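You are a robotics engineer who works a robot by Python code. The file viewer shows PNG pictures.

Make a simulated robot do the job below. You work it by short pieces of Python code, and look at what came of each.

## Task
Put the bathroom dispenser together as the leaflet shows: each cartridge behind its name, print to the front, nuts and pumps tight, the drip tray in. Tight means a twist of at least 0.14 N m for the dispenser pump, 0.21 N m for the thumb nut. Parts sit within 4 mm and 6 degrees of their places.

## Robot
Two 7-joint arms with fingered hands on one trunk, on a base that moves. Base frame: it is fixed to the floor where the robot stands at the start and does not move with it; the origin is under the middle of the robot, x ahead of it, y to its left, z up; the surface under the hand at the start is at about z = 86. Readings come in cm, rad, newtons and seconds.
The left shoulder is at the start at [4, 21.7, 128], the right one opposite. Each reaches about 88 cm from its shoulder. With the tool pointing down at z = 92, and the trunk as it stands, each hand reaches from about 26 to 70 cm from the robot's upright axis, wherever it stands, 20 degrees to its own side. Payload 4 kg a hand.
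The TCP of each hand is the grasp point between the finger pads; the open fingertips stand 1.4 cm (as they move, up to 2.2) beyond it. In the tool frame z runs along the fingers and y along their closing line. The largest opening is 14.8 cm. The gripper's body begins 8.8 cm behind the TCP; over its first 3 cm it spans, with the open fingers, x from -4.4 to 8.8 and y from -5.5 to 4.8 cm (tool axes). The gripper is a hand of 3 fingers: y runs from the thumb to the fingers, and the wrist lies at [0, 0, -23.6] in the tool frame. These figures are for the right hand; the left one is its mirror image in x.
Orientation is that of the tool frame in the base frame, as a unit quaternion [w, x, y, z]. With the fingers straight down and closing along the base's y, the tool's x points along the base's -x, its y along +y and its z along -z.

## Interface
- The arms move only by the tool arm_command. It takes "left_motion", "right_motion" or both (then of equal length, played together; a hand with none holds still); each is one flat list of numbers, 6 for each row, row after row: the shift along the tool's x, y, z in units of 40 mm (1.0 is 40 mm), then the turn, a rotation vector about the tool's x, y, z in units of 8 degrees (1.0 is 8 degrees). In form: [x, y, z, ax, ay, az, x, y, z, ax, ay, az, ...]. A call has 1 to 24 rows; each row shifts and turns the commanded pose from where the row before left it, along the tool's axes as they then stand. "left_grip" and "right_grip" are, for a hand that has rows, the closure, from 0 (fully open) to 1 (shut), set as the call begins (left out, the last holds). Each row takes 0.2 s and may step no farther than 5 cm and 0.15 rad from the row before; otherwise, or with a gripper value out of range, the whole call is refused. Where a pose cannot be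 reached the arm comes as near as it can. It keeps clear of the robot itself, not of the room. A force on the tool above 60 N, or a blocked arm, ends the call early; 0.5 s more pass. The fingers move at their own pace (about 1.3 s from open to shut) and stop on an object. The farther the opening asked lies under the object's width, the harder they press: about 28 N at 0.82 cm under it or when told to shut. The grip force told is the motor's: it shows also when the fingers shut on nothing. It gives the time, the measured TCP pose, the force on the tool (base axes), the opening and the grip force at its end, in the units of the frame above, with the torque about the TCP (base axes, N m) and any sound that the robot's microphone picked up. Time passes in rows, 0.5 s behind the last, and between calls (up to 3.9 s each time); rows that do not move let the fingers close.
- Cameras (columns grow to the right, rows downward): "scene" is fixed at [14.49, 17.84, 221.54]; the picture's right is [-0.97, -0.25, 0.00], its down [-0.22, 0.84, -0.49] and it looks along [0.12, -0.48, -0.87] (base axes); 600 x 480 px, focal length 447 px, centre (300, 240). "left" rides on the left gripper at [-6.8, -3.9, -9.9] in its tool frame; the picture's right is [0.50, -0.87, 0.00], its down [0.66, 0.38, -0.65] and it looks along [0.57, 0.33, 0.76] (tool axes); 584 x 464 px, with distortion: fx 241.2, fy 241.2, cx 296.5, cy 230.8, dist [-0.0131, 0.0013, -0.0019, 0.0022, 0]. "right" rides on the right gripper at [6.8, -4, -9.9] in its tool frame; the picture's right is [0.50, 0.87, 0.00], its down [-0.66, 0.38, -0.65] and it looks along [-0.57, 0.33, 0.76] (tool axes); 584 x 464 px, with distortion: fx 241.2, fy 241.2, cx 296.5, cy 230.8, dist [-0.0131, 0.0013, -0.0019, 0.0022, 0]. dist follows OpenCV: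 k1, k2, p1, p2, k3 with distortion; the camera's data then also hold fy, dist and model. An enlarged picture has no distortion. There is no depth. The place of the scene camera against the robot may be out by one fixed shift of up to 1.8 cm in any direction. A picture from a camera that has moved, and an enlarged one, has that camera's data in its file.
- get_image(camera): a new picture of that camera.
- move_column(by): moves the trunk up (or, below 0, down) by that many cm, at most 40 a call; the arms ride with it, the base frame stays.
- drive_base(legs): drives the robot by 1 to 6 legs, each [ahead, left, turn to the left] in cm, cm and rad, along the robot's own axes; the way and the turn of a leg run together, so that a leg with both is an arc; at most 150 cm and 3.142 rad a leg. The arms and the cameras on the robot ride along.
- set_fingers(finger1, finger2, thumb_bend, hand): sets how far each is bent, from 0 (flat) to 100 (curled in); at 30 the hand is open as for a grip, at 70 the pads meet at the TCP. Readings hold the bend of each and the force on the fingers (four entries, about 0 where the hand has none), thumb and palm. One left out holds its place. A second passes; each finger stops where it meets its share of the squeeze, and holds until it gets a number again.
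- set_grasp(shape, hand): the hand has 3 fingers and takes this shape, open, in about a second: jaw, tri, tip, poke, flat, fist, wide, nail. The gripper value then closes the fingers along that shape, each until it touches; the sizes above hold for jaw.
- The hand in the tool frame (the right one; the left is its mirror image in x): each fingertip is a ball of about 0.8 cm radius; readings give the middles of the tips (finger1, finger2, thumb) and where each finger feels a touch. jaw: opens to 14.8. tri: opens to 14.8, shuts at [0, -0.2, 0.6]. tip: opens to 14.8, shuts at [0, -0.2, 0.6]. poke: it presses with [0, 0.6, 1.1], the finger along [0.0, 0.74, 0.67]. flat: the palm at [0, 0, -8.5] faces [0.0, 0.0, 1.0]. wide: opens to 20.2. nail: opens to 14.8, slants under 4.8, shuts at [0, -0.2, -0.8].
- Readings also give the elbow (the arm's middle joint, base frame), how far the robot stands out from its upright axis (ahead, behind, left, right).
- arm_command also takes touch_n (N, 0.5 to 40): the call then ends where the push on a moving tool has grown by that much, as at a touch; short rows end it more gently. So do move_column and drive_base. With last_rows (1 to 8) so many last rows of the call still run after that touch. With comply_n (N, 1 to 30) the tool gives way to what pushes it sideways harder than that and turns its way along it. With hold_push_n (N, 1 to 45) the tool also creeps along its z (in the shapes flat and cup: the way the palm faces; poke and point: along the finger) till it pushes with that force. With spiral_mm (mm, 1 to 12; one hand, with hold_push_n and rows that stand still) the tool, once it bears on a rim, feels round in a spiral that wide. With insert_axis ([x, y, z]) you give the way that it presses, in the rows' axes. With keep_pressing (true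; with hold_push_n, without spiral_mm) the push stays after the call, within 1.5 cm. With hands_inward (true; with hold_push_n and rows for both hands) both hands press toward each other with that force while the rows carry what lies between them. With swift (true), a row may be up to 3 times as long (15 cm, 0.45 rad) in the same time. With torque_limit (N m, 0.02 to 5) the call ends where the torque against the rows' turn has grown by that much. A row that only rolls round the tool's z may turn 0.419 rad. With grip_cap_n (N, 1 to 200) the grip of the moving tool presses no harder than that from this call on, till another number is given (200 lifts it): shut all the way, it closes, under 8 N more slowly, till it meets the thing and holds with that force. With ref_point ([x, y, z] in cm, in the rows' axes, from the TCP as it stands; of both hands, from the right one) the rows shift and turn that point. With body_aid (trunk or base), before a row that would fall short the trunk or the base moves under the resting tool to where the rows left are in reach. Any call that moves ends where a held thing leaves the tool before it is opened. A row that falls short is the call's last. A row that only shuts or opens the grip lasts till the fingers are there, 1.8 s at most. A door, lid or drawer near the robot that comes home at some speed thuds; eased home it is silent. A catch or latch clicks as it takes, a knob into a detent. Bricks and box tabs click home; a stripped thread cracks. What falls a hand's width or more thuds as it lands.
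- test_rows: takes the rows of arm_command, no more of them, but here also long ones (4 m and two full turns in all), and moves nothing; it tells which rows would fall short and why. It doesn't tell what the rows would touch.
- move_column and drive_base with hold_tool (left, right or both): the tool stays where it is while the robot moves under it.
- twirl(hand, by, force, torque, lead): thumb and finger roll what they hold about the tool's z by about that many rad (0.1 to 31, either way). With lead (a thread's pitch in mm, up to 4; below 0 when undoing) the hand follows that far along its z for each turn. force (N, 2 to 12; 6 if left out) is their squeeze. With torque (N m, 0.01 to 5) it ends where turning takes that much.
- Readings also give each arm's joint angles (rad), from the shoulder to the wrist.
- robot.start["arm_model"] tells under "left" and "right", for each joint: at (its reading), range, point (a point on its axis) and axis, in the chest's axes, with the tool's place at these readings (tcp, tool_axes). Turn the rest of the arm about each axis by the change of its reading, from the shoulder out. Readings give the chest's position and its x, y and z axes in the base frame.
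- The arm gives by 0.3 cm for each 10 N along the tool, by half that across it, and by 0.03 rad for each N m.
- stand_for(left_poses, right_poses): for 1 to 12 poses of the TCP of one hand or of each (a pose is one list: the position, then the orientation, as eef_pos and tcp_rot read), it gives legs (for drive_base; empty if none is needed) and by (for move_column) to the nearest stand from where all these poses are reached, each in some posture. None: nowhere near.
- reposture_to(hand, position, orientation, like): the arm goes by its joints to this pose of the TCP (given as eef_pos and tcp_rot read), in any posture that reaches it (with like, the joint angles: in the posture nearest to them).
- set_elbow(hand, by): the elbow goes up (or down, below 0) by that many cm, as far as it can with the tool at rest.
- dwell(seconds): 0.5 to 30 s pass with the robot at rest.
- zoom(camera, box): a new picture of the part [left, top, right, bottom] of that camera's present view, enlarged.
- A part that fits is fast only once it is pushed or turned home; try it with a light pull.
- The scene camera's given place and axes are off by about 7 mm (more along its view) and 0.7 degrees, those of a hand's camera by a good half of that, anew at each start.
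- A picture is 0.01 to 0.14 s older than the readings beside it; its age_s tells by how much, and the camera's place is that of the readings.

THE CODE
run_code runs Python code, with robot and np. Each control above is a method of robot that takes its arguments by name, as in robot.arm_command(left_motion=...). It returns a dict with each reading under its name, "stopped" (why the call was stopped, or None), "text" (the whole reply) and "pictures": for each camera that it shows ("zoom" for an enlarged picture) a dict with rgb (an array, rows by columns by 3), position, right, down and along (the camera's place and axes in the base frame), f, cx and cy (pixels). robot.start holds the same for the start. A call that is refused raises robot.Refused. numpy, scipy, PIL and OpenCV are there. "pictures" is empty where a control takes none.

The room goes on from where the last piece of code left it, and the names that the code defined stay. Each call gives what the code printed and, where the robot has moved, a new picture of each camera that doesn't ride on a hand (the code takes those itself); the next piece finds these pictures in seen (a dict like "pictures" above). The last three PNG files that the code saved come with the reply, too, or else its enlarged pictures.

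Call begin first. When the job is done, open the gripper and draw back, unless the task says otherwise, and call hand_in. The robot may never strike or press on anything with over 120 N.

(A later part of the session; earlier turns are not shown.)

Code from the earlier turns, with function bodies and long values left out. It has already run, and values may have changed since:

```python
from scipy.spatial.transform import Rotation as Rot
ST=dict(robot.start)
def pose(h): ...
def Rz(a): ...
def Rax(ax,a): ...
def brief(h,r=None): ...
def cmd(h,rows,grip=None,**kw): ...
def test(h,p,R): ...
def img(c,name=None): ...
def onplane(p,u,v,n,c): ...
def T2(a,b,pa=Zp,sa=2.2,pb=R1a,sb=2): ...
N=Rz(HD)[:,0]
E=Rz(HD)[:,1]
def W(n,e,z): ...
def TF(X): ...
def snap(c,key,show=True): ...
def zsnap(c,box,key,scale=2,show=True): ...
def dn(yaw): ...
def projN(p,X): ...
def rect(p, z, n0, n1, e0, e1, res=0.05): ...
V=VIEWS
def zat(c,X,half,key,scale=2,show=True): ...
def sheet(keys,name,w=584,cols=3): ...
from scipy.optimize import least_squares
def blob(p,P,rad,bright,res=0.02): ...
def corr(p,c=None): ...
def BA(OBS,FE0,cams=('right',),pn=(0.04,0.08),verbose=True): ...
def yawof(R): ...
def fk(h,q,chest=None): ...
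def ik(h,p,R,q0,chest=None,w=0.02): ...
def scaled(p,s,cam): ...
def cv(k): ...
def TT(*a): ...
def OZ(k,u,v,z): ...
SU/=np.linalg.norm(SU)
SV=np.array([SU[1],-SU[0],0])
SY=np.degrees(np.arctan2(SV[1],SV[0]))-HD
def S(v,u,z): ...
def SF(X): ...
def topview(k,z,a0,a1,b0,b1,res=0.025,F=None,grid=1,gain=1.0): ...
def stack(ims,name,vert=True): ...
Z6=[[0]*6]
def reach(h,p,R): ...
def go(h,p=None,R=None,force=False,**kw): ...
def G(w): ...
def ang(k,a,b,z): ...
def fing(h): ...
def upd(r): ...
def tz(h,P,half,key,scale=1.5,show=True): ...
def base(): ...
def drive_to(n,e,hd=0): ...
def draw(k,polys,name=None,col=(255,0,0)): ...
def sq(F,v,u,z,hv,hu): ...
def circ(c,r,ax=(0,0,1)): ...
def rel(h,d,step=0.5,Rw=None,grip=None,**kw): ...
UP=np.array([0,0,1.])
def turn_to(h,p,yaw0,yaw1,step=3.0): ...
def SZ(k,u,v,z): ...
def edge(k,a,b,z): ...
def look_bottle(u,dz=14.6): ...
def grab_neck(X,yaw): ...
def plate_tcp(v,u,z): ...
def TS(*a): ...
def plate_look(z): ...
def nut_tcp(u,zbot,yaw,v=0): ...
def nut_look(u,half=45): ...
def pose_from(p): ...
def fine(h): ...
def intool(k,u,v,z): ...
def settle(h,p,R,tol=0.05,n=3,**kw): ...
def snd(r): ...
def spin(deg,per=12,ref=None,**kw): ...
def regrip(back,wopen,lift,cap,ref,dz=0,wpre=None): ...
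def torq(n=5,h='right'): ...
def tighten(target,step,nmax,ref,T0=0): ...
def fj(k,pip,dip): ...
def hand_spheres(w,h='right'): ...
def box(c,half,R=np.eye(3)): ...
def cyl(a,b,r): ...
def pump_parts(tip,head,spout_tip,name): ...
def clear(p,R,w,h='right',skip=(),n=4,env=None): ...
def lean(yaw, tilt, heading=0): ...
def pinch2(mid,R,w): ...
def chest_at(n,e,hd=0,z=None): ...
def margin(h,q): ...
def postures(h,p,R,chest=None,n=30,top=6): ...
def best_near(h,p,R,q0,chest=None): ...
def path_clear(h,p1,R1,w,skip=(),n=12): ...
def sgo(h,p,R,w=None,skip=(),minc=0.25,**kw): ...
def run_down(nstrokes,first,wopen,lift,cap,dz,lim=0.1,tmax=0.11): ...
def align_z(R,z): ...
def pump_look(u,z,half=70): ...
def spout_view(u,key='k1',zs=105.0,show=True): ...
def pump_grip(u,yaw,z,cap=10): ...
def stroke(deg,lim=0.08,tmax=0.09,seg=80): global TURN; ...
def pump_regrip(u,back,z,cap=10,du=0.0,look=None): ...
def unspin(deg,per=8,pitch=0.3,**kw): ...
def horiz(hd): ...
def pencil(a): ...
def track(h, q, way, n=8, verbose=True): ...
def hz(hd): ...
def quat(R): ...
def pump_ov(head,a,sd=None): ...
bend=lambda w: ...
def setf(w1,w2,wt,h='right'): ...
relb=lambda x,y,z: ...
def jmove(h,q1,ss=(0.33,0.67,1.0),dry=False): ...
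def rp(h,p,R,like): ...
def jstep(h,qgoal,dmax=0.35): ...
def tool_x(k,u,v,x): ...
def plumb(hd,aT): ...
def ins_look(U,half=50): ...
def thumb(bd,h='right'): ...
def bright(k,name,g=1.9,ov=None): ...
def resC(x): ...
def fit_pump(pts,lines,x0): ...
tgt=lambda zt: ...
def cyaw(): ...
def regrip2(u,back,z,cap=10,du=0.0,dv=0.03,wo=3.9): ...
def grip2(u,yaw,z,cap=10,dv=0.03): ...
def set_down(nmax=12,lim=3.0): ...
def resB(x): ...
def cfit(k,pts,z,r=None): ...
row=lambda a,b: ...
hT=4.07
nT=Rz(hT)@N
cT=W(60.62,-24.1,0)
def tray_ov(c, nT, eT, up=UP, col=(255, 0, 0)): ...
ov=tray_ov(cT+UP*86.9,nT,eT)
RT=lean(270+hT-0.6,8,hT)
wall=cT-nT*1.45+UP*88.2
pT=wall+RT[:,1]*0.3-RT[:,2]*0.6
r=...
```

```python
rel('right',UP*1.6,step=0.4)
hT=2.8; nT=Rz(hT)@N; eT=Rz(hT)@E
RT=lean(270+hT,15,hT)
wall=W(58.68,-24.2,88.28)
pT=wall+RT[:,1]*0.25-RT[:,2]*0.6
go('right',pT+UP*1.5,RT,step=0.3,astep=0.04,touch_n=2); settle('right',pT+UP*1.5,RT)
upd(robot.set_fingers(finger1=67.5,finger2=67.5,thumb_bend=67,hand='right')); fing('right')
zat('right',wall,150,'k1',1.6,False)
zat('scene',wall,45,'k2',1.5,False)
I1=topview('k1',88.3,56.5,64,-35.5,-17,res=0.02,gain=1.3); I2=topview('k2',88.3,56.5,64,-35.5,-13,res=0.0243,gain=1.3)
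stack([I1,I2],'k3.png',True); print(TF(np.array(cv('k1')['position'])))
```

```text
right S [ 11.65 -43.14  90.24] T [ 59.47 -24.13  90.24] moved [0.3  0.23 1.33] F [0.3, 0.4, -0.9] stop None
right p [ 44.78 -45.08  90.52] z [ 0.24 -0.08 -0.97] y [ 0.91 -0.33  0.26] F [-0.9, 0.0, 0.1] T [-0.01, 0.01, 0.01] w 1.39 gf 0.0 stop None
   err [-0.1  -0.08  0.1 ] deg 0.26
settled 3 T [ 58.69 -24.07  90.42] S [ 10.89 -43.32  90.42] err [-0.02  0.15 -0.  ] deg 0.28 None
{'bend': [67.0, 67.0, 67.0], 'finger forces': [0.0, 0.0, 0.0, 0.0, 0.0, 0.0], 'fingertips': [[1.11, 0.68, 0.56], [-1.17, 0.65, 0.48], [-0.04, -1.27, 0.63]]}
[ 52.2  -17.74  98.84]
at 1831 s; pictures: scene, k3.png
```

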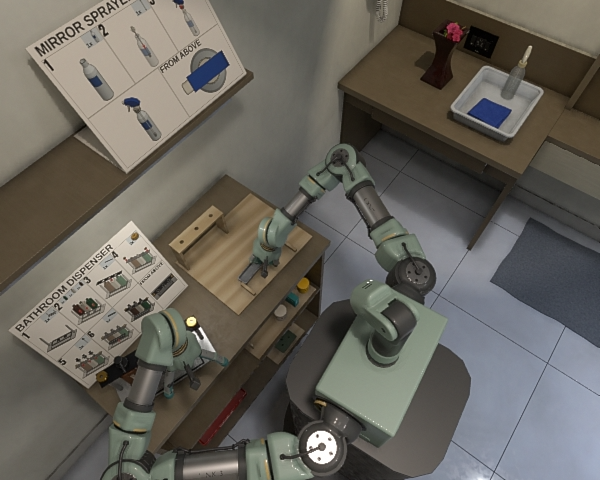

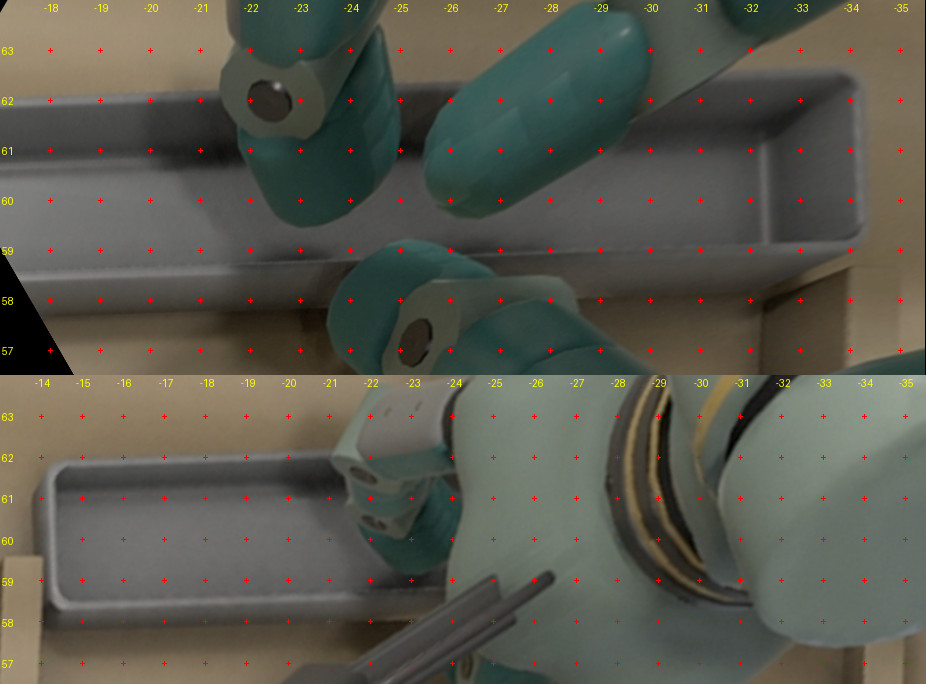

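```python
hT=2.2; nT=Rz(hT)@N; eT=Rz(hT)@E
RT=lean(270+hT,15,hT); wall=W(58.70,-24.2,88.28); pT=wall+RT[:,1]*0.3-RT[:,2]*0.6
go('right',pT+UP*0.6,RT,step=0.25,astep=0.02,touch_n=1.5)
dv=RT.T@(-UP*0.1)/4
for i in range(11):
    r=cmd('right',[[*dv,0,0,0]]); T,F=torq(1); print(TF(pose('right')[0]),F,ST['right_finger forces'])
    if F[2]>0.8: break
fing('right')
zat('right',wall,60,'k1',1.5,False); bright('k1','k1.png',1.3)
```

```text
right p [ 44.94 -45.01  89.46] z [ 0.25 -0.09 -0.96] y [ 0.9  -0.34  0.26] F [-0.5, -0.5, 0.3] T [0.03, -0.01, -0.01] w 0.86 gf 0.0 stop None
   err [-0.    0.02 -0.08] deg 0.32
[ 58.71 -24.18  89.38] [ 0.04 -0.07 -0.57] [0.0, 0.0, 0.1, 0.0, 0.0, 0.0]
[ 58.78 -24.18  89.4 ] [ 0.06 -0.12 -0.16] [0.0, 0.0, 0.1, 0.1, 0.0, 0.1]
[ 58.67 -24.16  89.21] [ 0.04 -0.19 -0.05] [0.0, 0.1, 0.1, 0.1, 0.0, 0.0]
[ 58.72 -24.2   89.06] [-0.07  0.05  0.55] [0.1, 0.1, 0.1, 0.1, 0.1, 0.0]
[ 58.73 -24.36  89.  ] [ 0.26  0.29 -0.22] [0.0, 0.0, 0.0, 0.1, 0.0, 0.1]
[ 58.84 -24.31  88.97] [0.14 0.53 0.19] [0.0, 0.2, 0.0, 0.1, 0.0, 0.1]
[ 58.81 -24.19  88.78] [0.1  0.15 0.21] [0.0, 0.0, 0.0, 0.1, 0.1, 0.1]
[ 58.71 -24.23  88.64] [-0.07 -0.37  0.97] [0.0, 0.0, 0.0, 0.1, 1.1, 0.0]
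{'bend': [67.0, 67.0, 66.0], 'finger forces': [0.0, 0.0, 0.0, 0.1, 1.1, 0.0], 'fingertips': [[1.11, 0.68, 0.56], [-1.17, 0.65, 0.48], [0.04, -1.33, 0.58]], 'touch': [None, None, [-0.06, -1.5, 1.53]]}
at 1840 s; pictures: scene, k1.png
```

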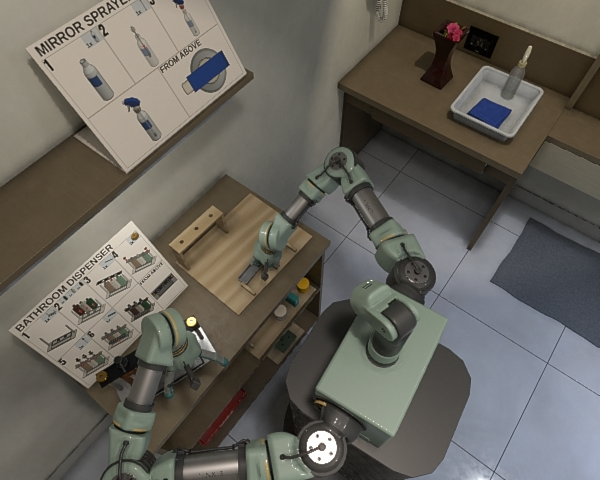

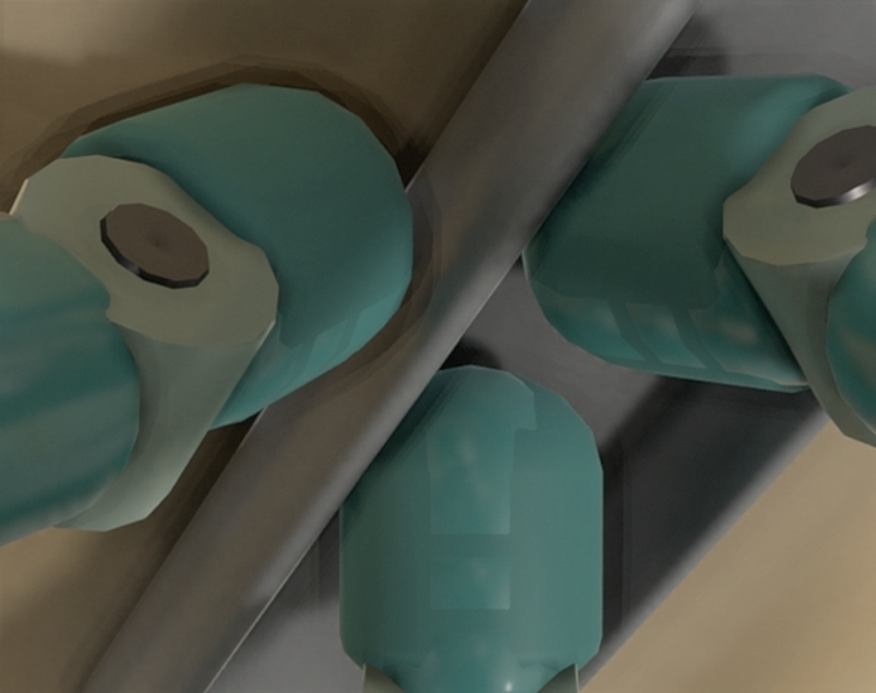

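```python
upd(robot.set_fingers(finger1=68.3,finger2=68.3,thumb_bend=78,hand='right')); fing('right')
upd(robot.dwell(seconds=1.0)); fing('right'); print(torq(2),TF(pose('right')[0]))
t0,R0=fine('right')
rel('right',UP*1.2-eT*0.15,step=0.2); fing('right'); print(torq(4))
t,R=pose('right')
cT=wall+nT*1.7; cT[2]=86.9
ov=tray_ov(cT+(t-t0),nT,eT)
zat('right',wall+UP*1.2,150,'k1',1.5,False); bright('k1','k1.png',1.3,ov=ov)
zat('scene',wall,45,'k2',1.5,False); bright('k2','k2.png',1.3,ov=ov)
```

```text
{'bend': [68.0, 68.0, 68.0], 'finger forces': [5.3, 4.1, 0.0, 0.0, 6.5, 0.0], 'fingertips': [[1.12, 0.51, 0.69], [-1.06, 0.5, 0.7], [0.02, -0.9, 0.38]], 'touch': [[1.05, 0.09, 0.85], [-1.01, -0.04, 0.81], [-0.03, -0.46, 0.55]]}
{'bend': [68.0, 68.0, 68.0], 'finger forces': [5.7, 3.7, 0.0, 0.1, 7.1, 0.0], 'fingertips': [[0.95, 0.55, 0.78], [-1.03, 0.51, 0.55], [0.0, -1.03, 0.42]], 'touch': [[1.08, -0.02, 0.93], [-0.9, -0.1, 0.59], [-0.04, -0.37, 0.6]]}
(array([ 0.01, -0.04,  0.01]), array([ 0.73, -0.55,  2.63])) [ 58.78 -23.99  88.71]
right S [ 11.08 -43.43  89.82] T [ 58.84 -24.23  89.82] moved [ 0.05 -0.21  1.01] F [0.1, 0.3, -0.3] stop None
{'bend': [67.0, 68.0, 68.0], 'finger forces': [3.8, 3.4, 0.1, 0.0, 7.1, 0.0], 'fingertips': [[1.08, 0.61, 0.71], [-1.0, 0.5, 0.7], [0.03, -0.96, 0.39]], 'touch': [[1.07, -0.16, 0.46], [-0.95, -0.02, 0.46], [0.01, -0.37, 0.66]]}
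(array([-0.01,  0.02,  0.  ]), array([-0.16,  0.08, -0.23]))
at 1847 s; pictures: scene, k1.png, k2.png
```

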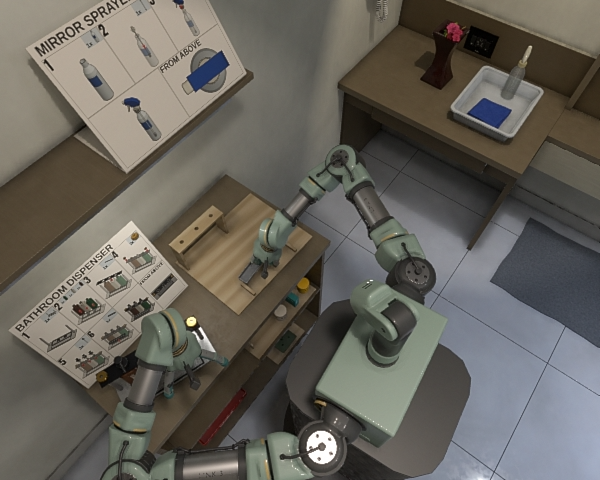

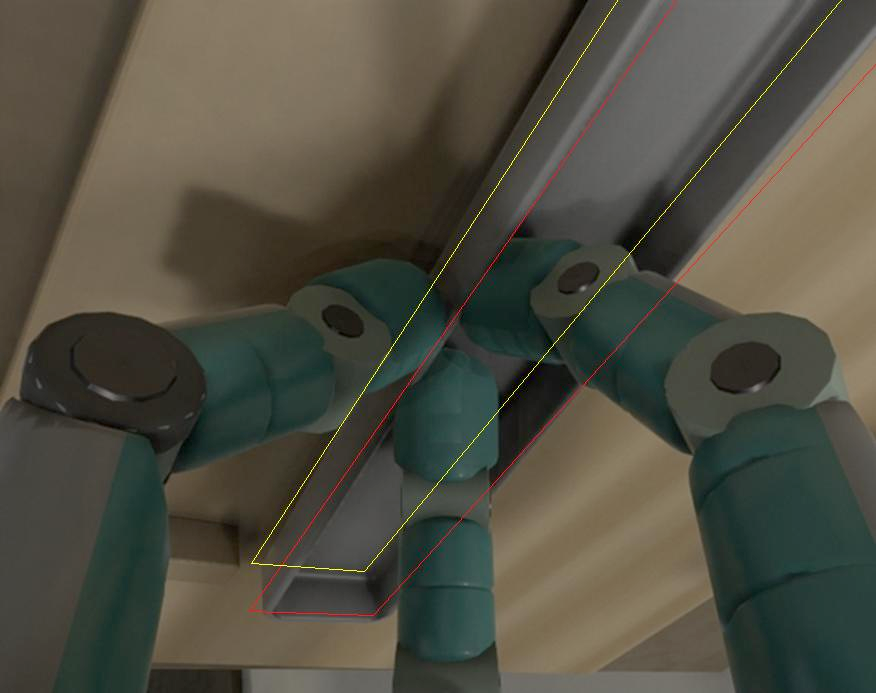

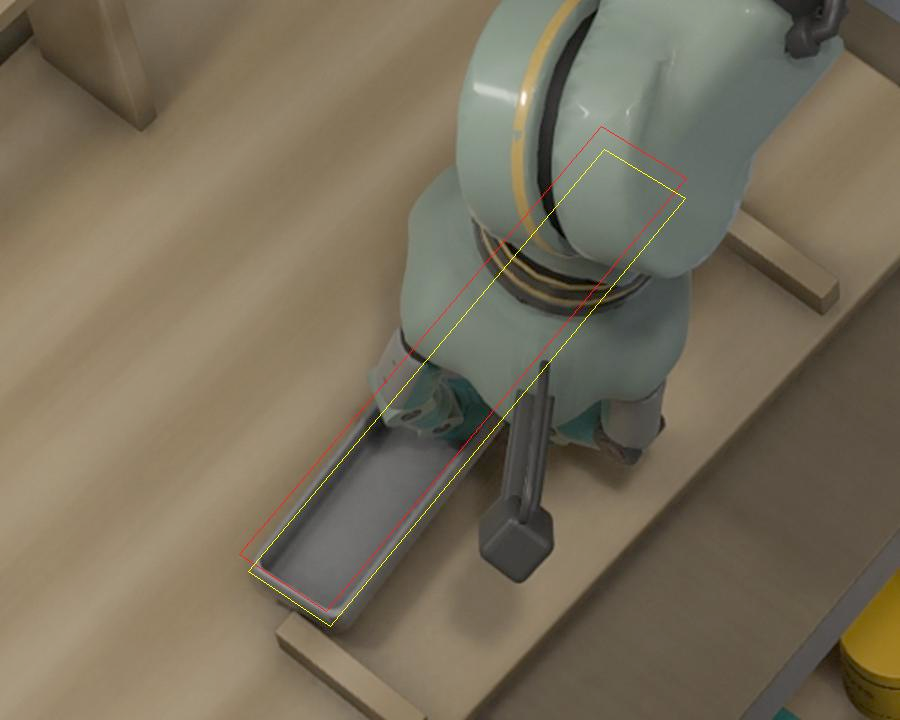

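```python
rel('right',UP*3,step=0.3); fing('right'); print(torq(4))
t,R=pose('right')
ov=tray_ov(cT+(t-t0),nT,eT)
zat('right',wall+UP*4.2,200,'k1',1.6,False); bright('k1','k1.png',1.3,ov=ov)
zat('scene',wall+UP*4,45,'k2',1.5,False); bright('k2','k2.png',1.3,ov=ov)
zat('left',wall+UP*4,45,'k3',1.5,False); bright('k3','k3.png',1.3,ov=ov)
```

```text
right S [ 11.14 -43.57  92.93] T [ 58.85 -24.38  92.93] moved [-0.06 -0.14  3.11] F [0.4, -0.1, -0.6] stop None
{'bend': [68.0, 68.0, 68.0], 'finger forces': [4.0, 3.4, 0.0, 0.1, 7.3, 0.0], 'fingertips': [[1.08, 0.61, 0.71], [-0.97, 0.48, 0.65], [0.0, -1.01, 0.44]], 'touch': [[1.17, -0.08, 0.58], [-1.08, -0.07, 0.51], [0.09, -0.39, 0.59]]}
(array([-0.01,  0.01,  0.02]), array([-0.02,  0.07, -0.4 ]))
at 1852 s; pictures: scene, k1.png, k2.png, k3.png
```

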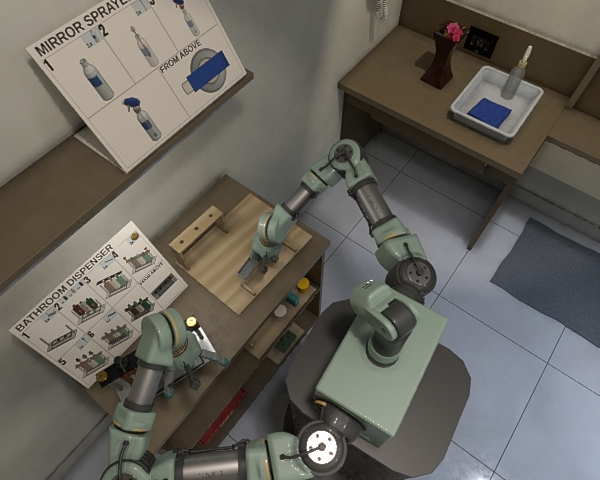

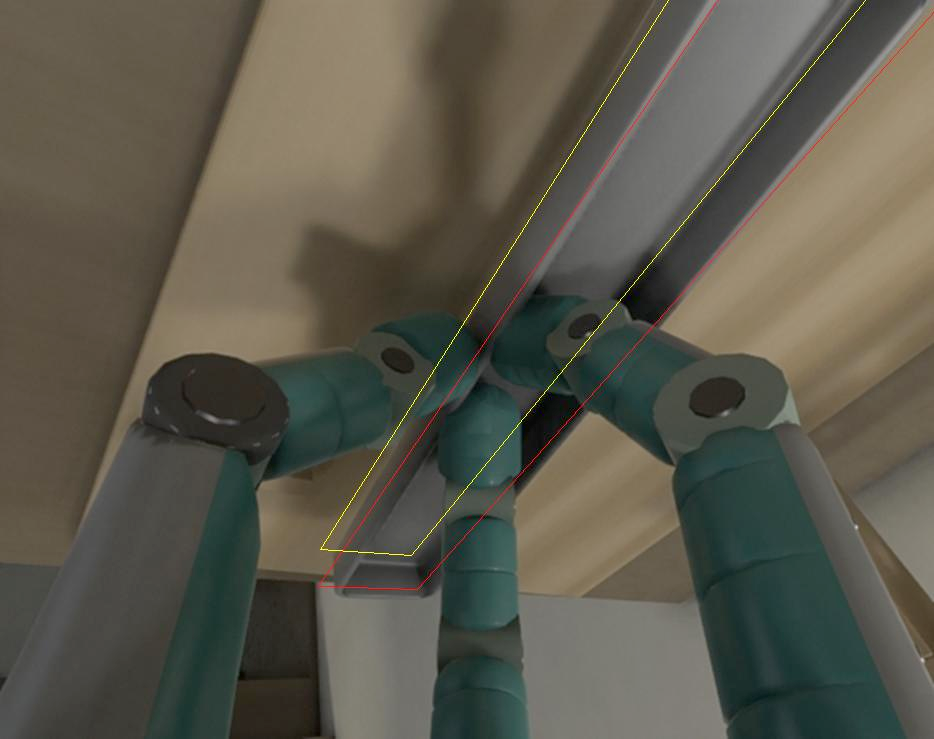

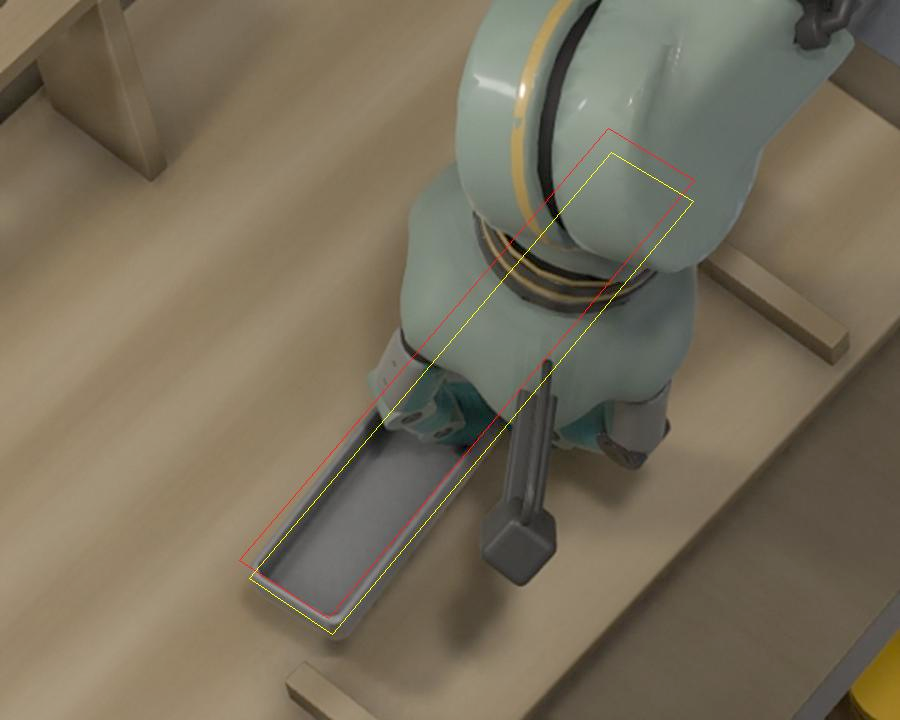

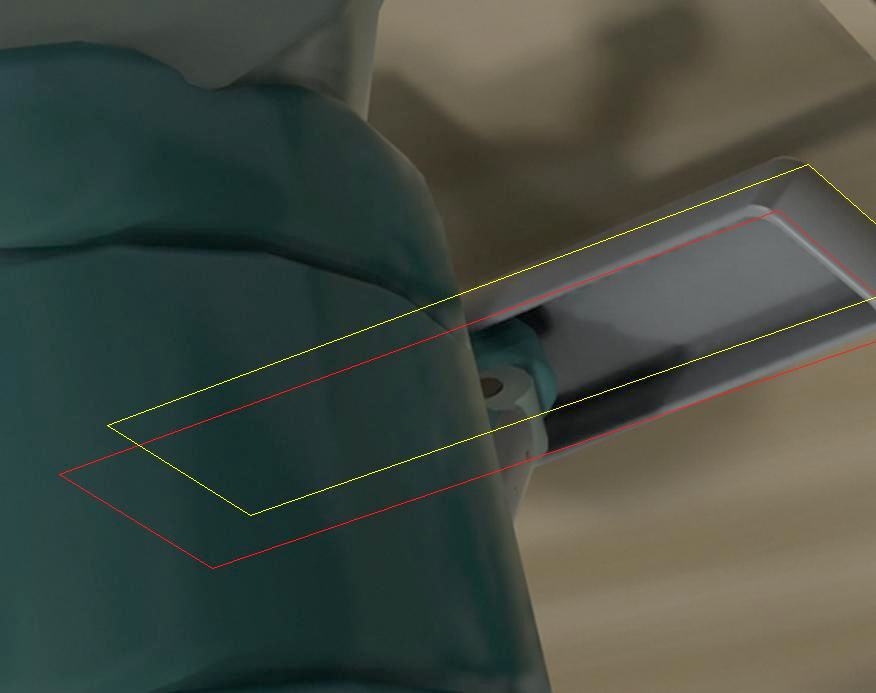

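```python
Rp=lean(270+SY-2,15,SY-2)
for b_ in [(5,21,5),(3,22,0),(7,19,8)]:
    q,e=best_near('right',S(-7,0,88.8),Rp,np.array(ST['right_joint angles']),chest_at(*b_)); print(b_,q,round(e,3),margin('right',q).min())
t,R=pose('right')
go('right',W(50,-12,94),R,step=1.2); fing('right')
drive_to(5.5,21,5.7); fing('right')
t,R=pose('right'); print(TF(t),SF(t),TF(pose('left')[0]),ST['right_joint angles'])
zat('scene',t,60,'k2',1.5,False); bright('k2','k2.png',1.3)
```

```text
(5, 21, 5) [ 1.48  0.21 -1.87  1.68  1.69 -1.63  2.5 ] 0.0 0.506195808440713
(3, 22, 0) [ 1.32  0.15 -1.64  1.54  1.65 -1.83  2.36] 0.0 0.5516633400178887
(7, 19, 8) [ 1.49  0.21 -1.89  1.75  1.69 -1.66  2.62] 0.001 0.38147721044263916
right p [ 41.61 -30.22  94.03] z [ 0.25 -0.09 -0.97] y [ 0.9  -0.34  0.26] F [0.3, -0.2, 0.4] T [0.01, 0.02, 0.0] w 0.28 gf 7.0 stop None
   err [0.11 0.15 0.03] deg 0.16
{'bend': [68.0, 68.0, 68.0], 'finger forces': [3.9, 3.4, 0.0, 0.1, 7.4, 0.0], 'fingertips': [[1.08, 0.61, 0.71], [-0.97, 0.48, 0.65], [0.0, -1.01, 0.44]], 'touch': [[1.11, -0.07, 0.68], [-1.15, 0.04, 0.5], [0.06, -0.39, 0.56]]}
base [ 5.2  21.62  6.31] None [50.2, 27.6, 52.6, 38.9]
{'bend': [68.0, 68.0, 68.0], 'finger forces': [3.9, 3.6, 0.1, 0.0, 7.3, 0.0], 'fingertips': [[1.08, 0.61, 0.71], [-0.97, 0.48, 0.65], [0.0, -1.01, 0.44]], 'touch': [[1.15, -0.13, 0.57], [-1.1, 0.01, 0.54], [-0.03, -0.42, 0.64]]}
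[48.72 17.65 94.07] [-11.66  -6.83  94.07] [ 44.36  46.47 112.99] [1.827, 0.354, -2.159, 2.189, 1.564, -1.319, 2.358]
at 1858 s; pictures: scene, k2.png
```

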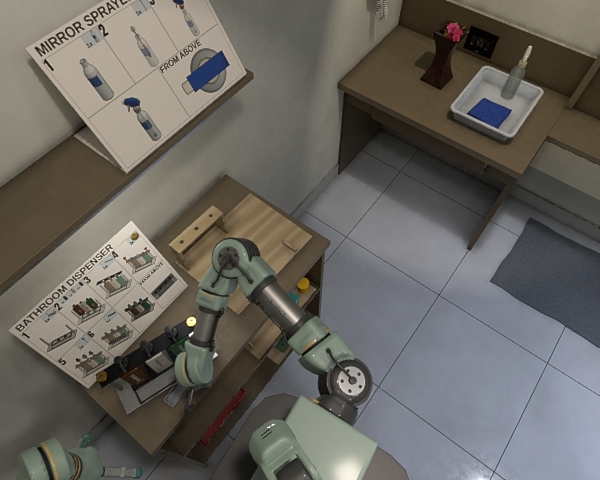

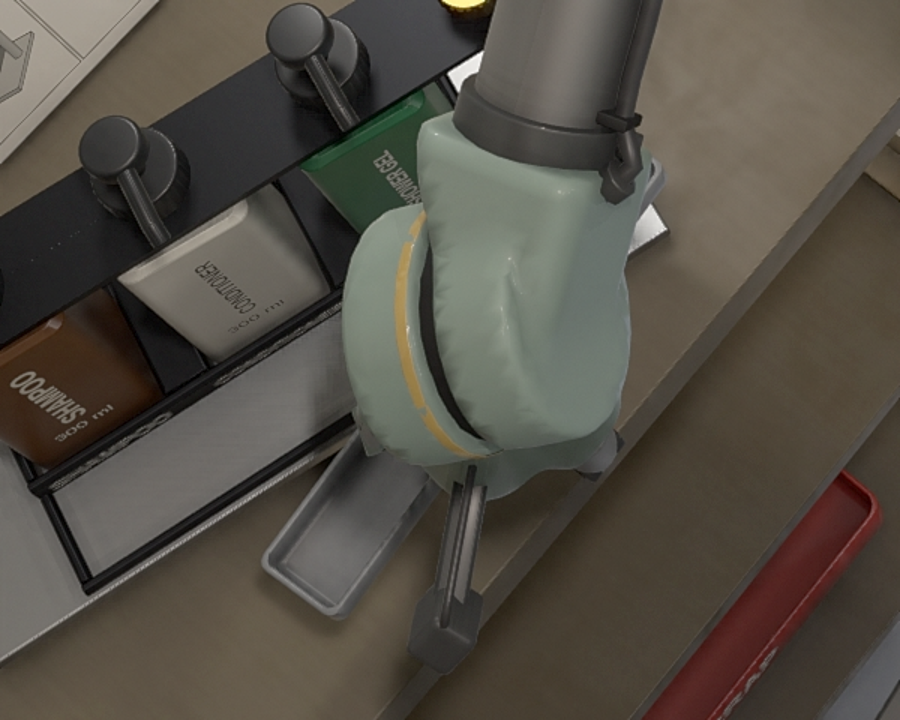

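```python
sgo('right',S(-12,-1,93),Rp,w=0.6,step=1.2)
sgo('right',S(-8.3,0,91.2),Rp,w=0.6,step=0.8,touch_n=2); fing('right'); print(ST['right_joint angles'])
sgo('left',W(51,46,99),dn(178),step=2.5); print(ST['stands out'])
t,R=pose('right')
# tray in the tool frame, first guess
Rt0=lean(270+hT,15,hT)
TRc=R0.T@(cT-t0); TRR=R0.T@Rz(2.0)@np.column_stack([nT,eT,UP])
def tray_now():
    t,R=pose('right'); A=R@TRR; return t+R@TRc,A
def pocket_ov():
    return [([S(v,u,z) for v,u in ((-3.1,10.08),(-3.1,-10.18),(-7.2,-10.18),(-7.2,10.08),(-3.1,10.08))],(0,255,255)) for z in (87.0,87.5)]
def tray_look(hr=110,hl=45,hs=45):
    c,A=tray_now(); ov=tray_ov(c,A[:,0],A[:,1],A[:,2])+pocket_ov()
    print('tray S',SF(c),'yaw %.2f'%np.degrees(np.arctan2(A[:,0]@SU,A[:,0]@SV)),'back up %.2f'%np.degrees(A[2,0]),'left up %.2f'%np.degrees(A[2,1]))
    zat('right',S(-5.3,-7,88.5),hr,'k1',1.5,False); bright('k1','k1.png',1.5,ov=ov)
    zat('scene',S(-5.3,0,88.5),hs,'k2',1.6,False); bright('k2','k2.png',1.4,ov=ov)
    zat('left',S(-5.3,7.5,88.5),hl,'k3',1.5,False); bright('k3','k3.png',1.5,ov=ov)
tray_look()
```

```text
clear (5.24, 'table', 'f2_0tip', 1.0)
right p [55.35  1.9  92.92] z [ 0.19 -0.18 -0.96] y [ 0.7  -0.66  0.26] F [0.2, -0.4, -0.3] T [0.03, -0.01, -0.04] w 0.29 gf 7.7 stop None
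   err [ 0.02 -0.21 -0.08] deg 0.33
clear (2.69, 'Aspout2', 'palm', 1.0)
right p [58.88  0.43 91.23] z [ 0.19 -0.17 -0.97] y [ 0.71 -0.66  0.25] F [-0.7, 0.8, -0.6] T [-0.01, -0.01, 0.02] w 0.29 gf 7.4 stop None
   err [ 0.1  -0.01  0.03] deg 0.34
{'bend': [68.0, 68.0, 68.0], 'finger forces': [3.9, 3.4, 0.1, 0.0, 7.1, 0.0], 'fingertips': [[1.08, 0.61, 0.71], [-0.97, 0.48, 0.65], [0.0, -1.01, 0.44]], 'touch': [[1.13, -0.08, 0.59], [-1.08, 0.02, 0.51], [0.03, -0.36, 0.61]]}
[1.761, 0.138, -2.161, 1.803, 1.751, -1.314, 2.546]
clear (8.34, 'plate', 'f1_0tip', 1.0)
left p [64.86 22.74 98.76] z [ 0. -0. -1.] y [-0.42 -0.91  0.  ] F [0.3, -0.7, 0.9] T [0.01, 0.03, 0.0] w 14.81 gf 0.1 stop None
   err [ 0.06 -0.02 -0.24] deg 0.12
[55.9, 27.6, 50.4, 30.9]
tray S [-6.56 -0.15 89.3 ] yaw -0.19 back up -0.65 left up 0.12
at 1863 s; pictures: scene, k1.png, k2.png, k3.png
```

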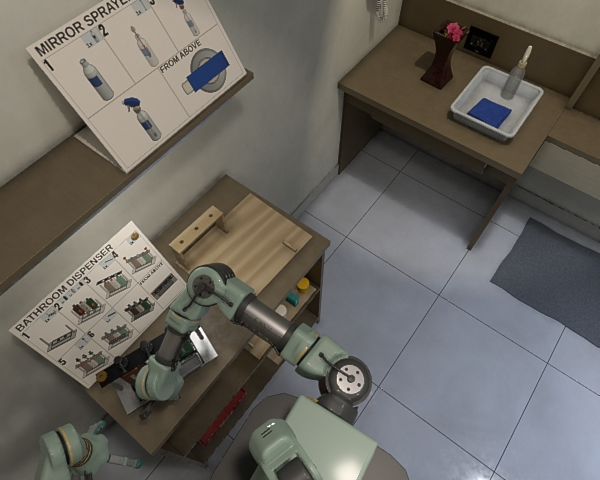

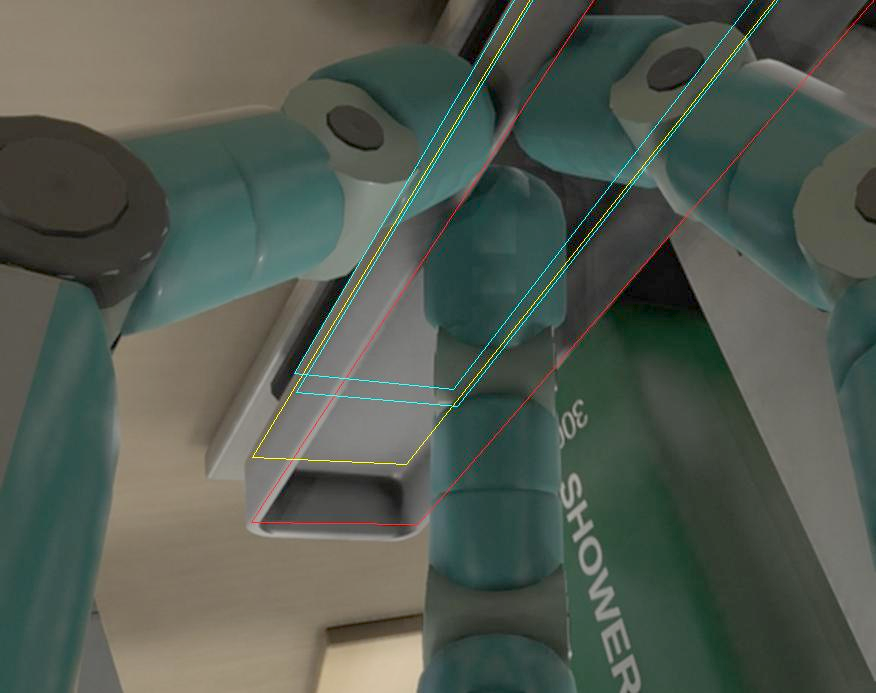

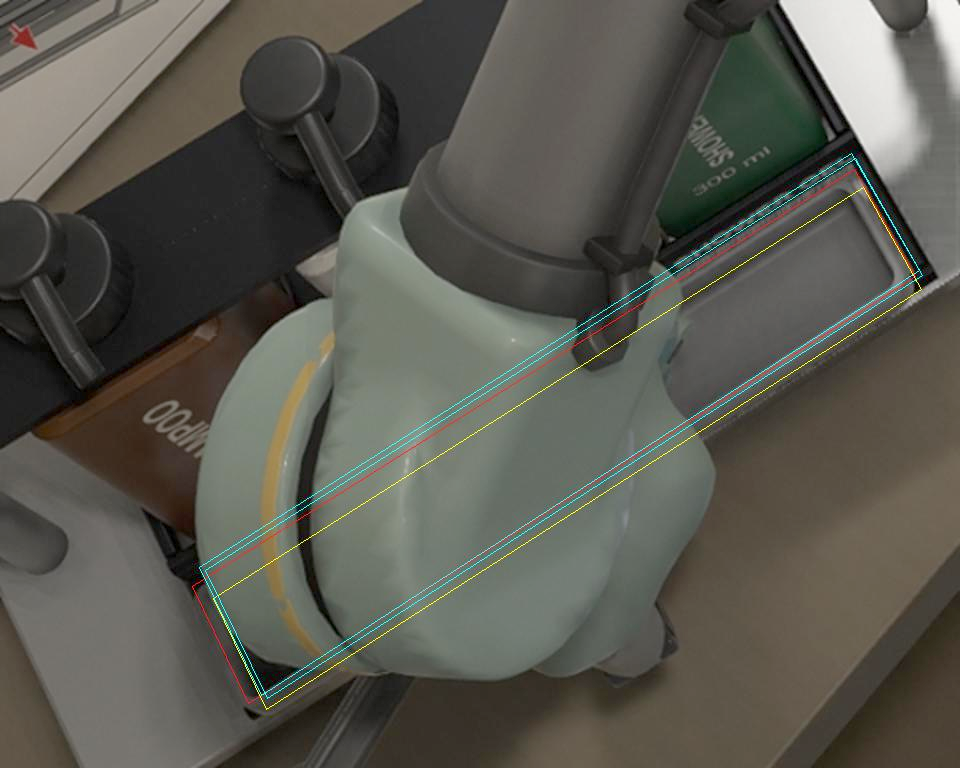

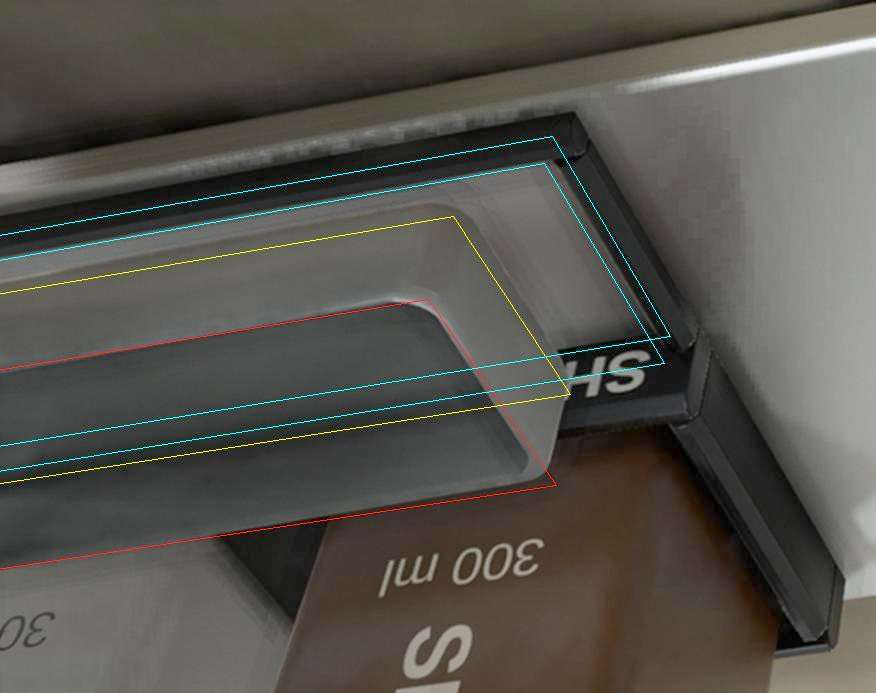

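```python
c,A=tray_now()
zat('right',c-A[:,1]*8.5+UP*0.8,45,'k1',1.5,False); bright('k1','k1.png',1.5)
zat('scene',c-A[:,1]*7.5+UP*0.8,18,'k2',1.5,False); bright('k2','k2.png',1.5)
zat('left',c+A[:,1]*7.5+UP*0.8,45,'k3',1.5,False); bright('k3','k3.png',1.7)
```

```text
at 1863 s; pictures: k1.png, k2.png, k3.png
```

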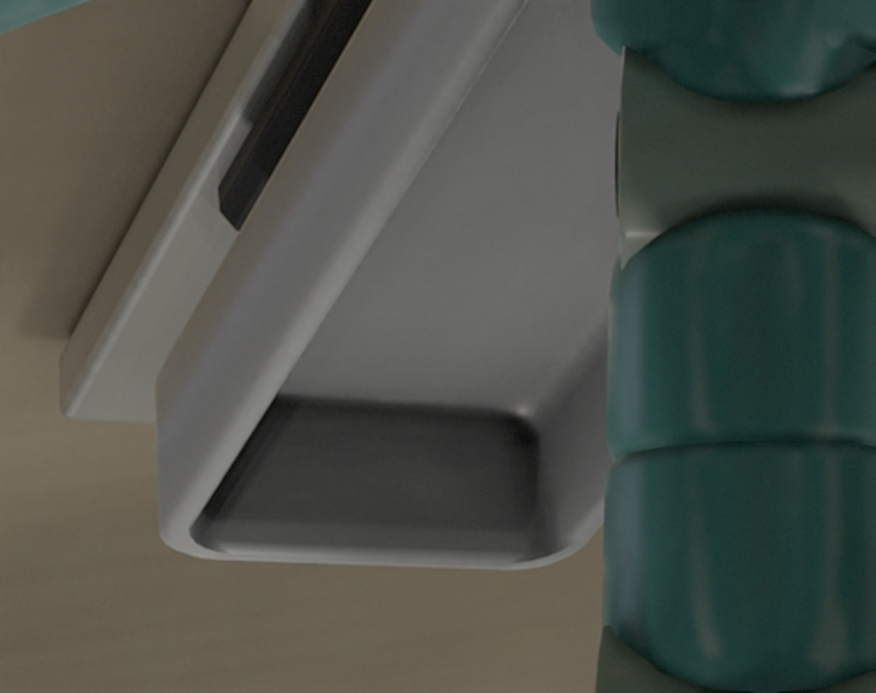

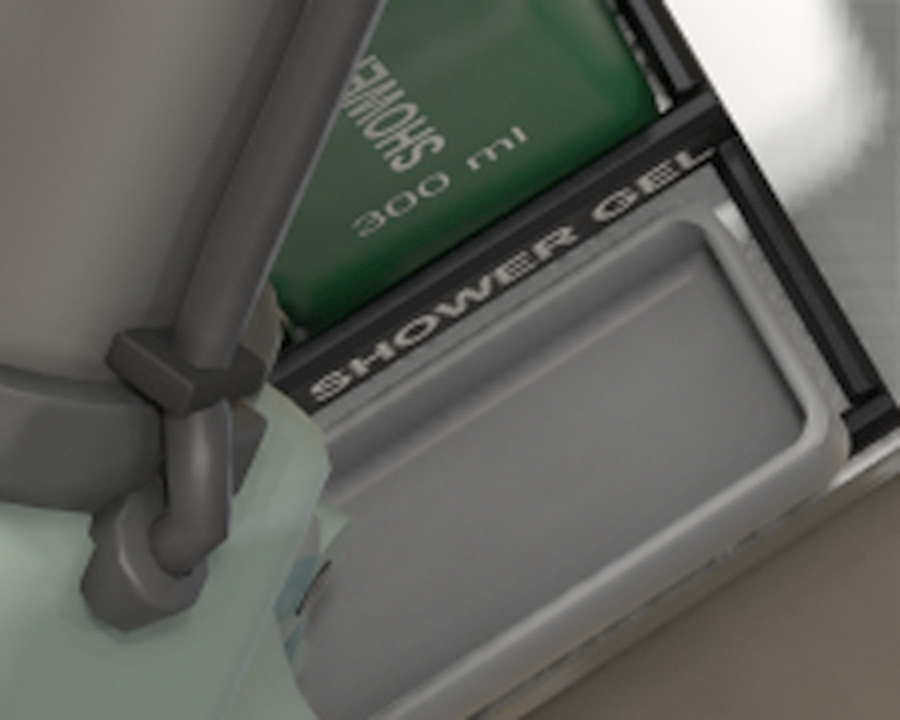

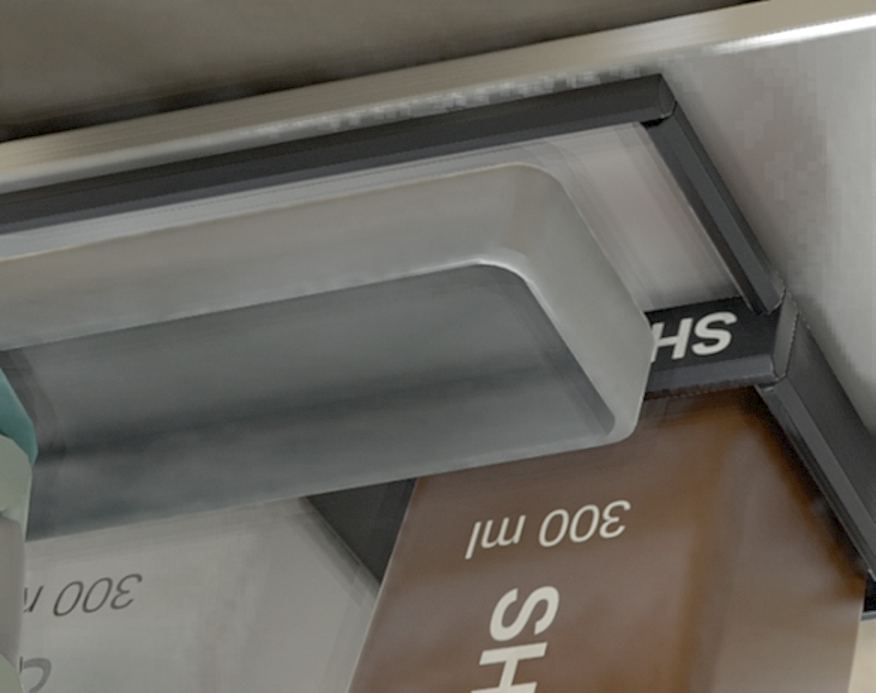

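```python
def line_res(k,X0,X1,pts):
    p=cv(k); P_=projN(p,np.array([X0,X1]))[0]; d=P_[1]-P_[0]; d/=np.linalg.norm(d)
    sc=np.linalg.norm((X0+X1)/2-np.array(p['position']))/p['f']
    return [(d[0]*(v-P_[0][1])-d[1]*(u-P_[0][0]))*sc for u,v in pts]
def fit_tray(obs,c0,A0):
    def mk(x): return c0+x[:3],Rot.from_rotvec(x[3:]).as_matrix()@A0
    def res(x):
        c,A=mk(x); out=[]
        for k,p0_,p1_,pts in obs: out+=line_res(k,c+A@np.array(p0_),c+A@np.array(p1_),pts)
        return out+list(x[:3]*0.05)
    s=least_squares(res,np.zeros(6)); print(np.round(s.fun,2)); return mk(s.x)
obs=[('k1',(-1.5,-10,1.33),(1.5,-10,1.33),[(250,561),(500,569)]),
     ('k1',(-1.63,-9,1.37),(-1.63,-3,1.37),[(215,492),(300,360),(400,200),(520,10)]),
     ('k1',(-1.79,-9,0.06),(-1.79,-3,0.06),[(170,355),(240,228),(370,0)]),
     ('k1',(1.81,-9.6,1.35),(1.81,-8,1.35),[(598,528)]),
     ('k2',(-1.5,-9.78,1.35),(1.5,-9.78,1.35),[(715,250),(795,395)]),
     ('k2',(-1.61,-9,1.35),(-1.61,-3,1.35),[(790,450),(600,565),(400,695)]),
     ('k2',(1.82,-9,1.33),(1.82,-3,1.33),[(660,215),(500,320),(345,425)]),
     ('k3',(-1.63,9,1.37),(-1.63,3,1.37),[(20,348),(250,304),(460,266)]),
     ('k3',(1.81,9,1.35),(1.81,3,1.35),[(40,539),(300,497),(600,444)]),
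     ('k3',(-1.5,9.8,1.37),(1.5,9.8,1.37),[(535,300),(610,415)]),
     ('k3',(-1.79,9,0.06),(-1.79,3,0.06),[(20,258),(250,212),(480,168)]),
     ('k3',(-1.5,9.96,0.06),(1.5,9.96,0.06),[(575,200),(645,315)])]
c,A=tray_now(); c1_,A1=fit_tray(obs,c,A)
print('tray S',SF(c1_),'yaw %.2f'%np.degrees(np.arctan2(A1[:,0]@SU,A1[:,0]@SV)),'back up %.2f'%np.degrees(A1[2,0]),'left up %.2f'%np.degrees(A1[2,1]))
t,R=pose_from(V['k1']); TRc=R.T@(c1_-t); TRR=R.T@A1; print(TRc)
print('k3 front inner',[SZ('k3',*p,87.5)[:2] for p in [(20,229),(300,178),(630,123)]])
print('k3 left inner',[SZ('k3',*p,87.5)[:2] for p in [(650,138),(735,285)]],'back',[SZ('k3',*p,87.0)[:2] for p in [(660,309),(740,297)]])
print('k2 back',[SZ('k2',*p,87.0)[:2] for p in [(330,408),(700,168)]],'right',[SZ('k2',*p,87.0)[:2] for p in [(722,185),(845,395)]])
print(SF(np.array(cv('k3')['position'])))
```

```text
[ 0.04  0.04 -0.02 -0.01 -0.02 -0.03 -0.08 -0.1  -0.12 -0.04  0.01 -0.02
  0.02  0.12  0.12  0.07  0.05 -0.01 -0.05 -0.02 -0.03 -0.03 -0.06 -0.03
  0.06  0.07  0.04  0.07  0.08 -0.09 -0.07 -0.    0.01  0.01]
tray S [-6.8   0.03 89.56] yaw -0.00 back up 1.15 left up -1.01
[0.13 1.08 1.98]
k3 front inner [array([-7.29,  1.25]), array([-7.31,  5.42]), array([-7.25, 10.08])]
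k3 left inner [array([-6.93, 10.22]), array([-3.95, 10.19])] back [array([-3.19,  8.64]), array([-3.17,  9.85])]
k2 back [array([-3.21, -4.58]), array([-3.15, -9.89])] right [array([ -3.51, -10.02]), array([ -6.79, -10.04])]
[-25.93  23.01 108.38]
at 1863 s; pictures: none, as the robot has not moved
```

```python
Ast=np.column_stack([SV,SU,UP])
def tray_goal(v,u,z,back=1.0):
    A=Rax(SU,-back)@Ast; R=A@TRR.T; return S(v,u,z)-R@TRc,R
print(np.degrees((Rax(SU,-1.0)@Ast)[2,0]))
p,R=tray_goal(-5.4,0.08,88.9); sgo('right',p,R,w=0.6,step=0.4,astep=0.02,touch_n=1.5)
p,R=tray_goal(-5.3,0.08,87.95); sgo('right',p,R,w=0.6,step=0.25,touch_n=1.5,minc=0.1); settle('right',p,R); fing('right')
def tray_look2():
    c,A=tray_now(); print('tray S',SF(c),'yaw %.2f'%np.degrees(np.arctan2(A[:,0]@SU,A[:,0]@SV)),'back up %.2f'%np.degrees(A[2,0]),'left up %.2f'%np.degrees(A[2,1]))
    zat('right',S(-5.5,-8.5,88),45,'k1',1.3,False); bright('k1','k1.png',1.6)
    zat('scene',S(-5.3,-8,88),16,'k2',1.3,False); bright('k2','k2.png',1.5)
    zat('left',S(-5.3,8.5,88),36,'k3',1.3,False); bright('k3','k3.png',1.7)
tray_look2()
```

```text
0.9999492312032949
clear (1.59, 'Aspout2', 'palm', 1.0)
right p [59.77 -0.36 90.59] z [ 0.19 -0.17 -0.97] y [ 0.7  -0.66  0.25] F [-0.5, -0.5, 0.0] T [0.0, -0.01, 0.0] w 0.29 gf 6.9 stop None
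   err [-0.01  0.11  0.05] deg 0.56
clear (0.93, 'sbase', 'f2_0tip', 1.0)
right p [59.81 -0.52 89.41] z [ 0.2  -0.15 -0.97] y [ 0.7  -0.67  0.25] F [-0.2, 0.2, -0.6] T [0.0, 0.03, -0.01] w 0.29 gf 7.3 stop None
   err [-0.04  0.02 -0.18] deg 0.51
settled 3 T [55.36 22.66 89.66] S [-6.93  0.01 89.66] err [-0.04  0.08  0.07] deg 0.28 None
{'bend': [68.0, 68.0, 68.0], 'finger forces': [3.9, 3.5, 0.1, 0.0, 7.2, 0.1], 'fingertips': [[1.08, 0.61, 0.71], [-0.97, 0.48, 0.65], [0.0, -1.01, 0.44]], 'touch': [[1.06, -0.11, 0.61], [-1.13, 0.04, 0.5], [0.0, -0.38, 0.65]]}
tray S [-5.37  0.12 88.03] yaw -0.05 back up 1.27 left up 0.02
at 1868 s; pictures: scene, k1.png, k2.png, k3.png
```

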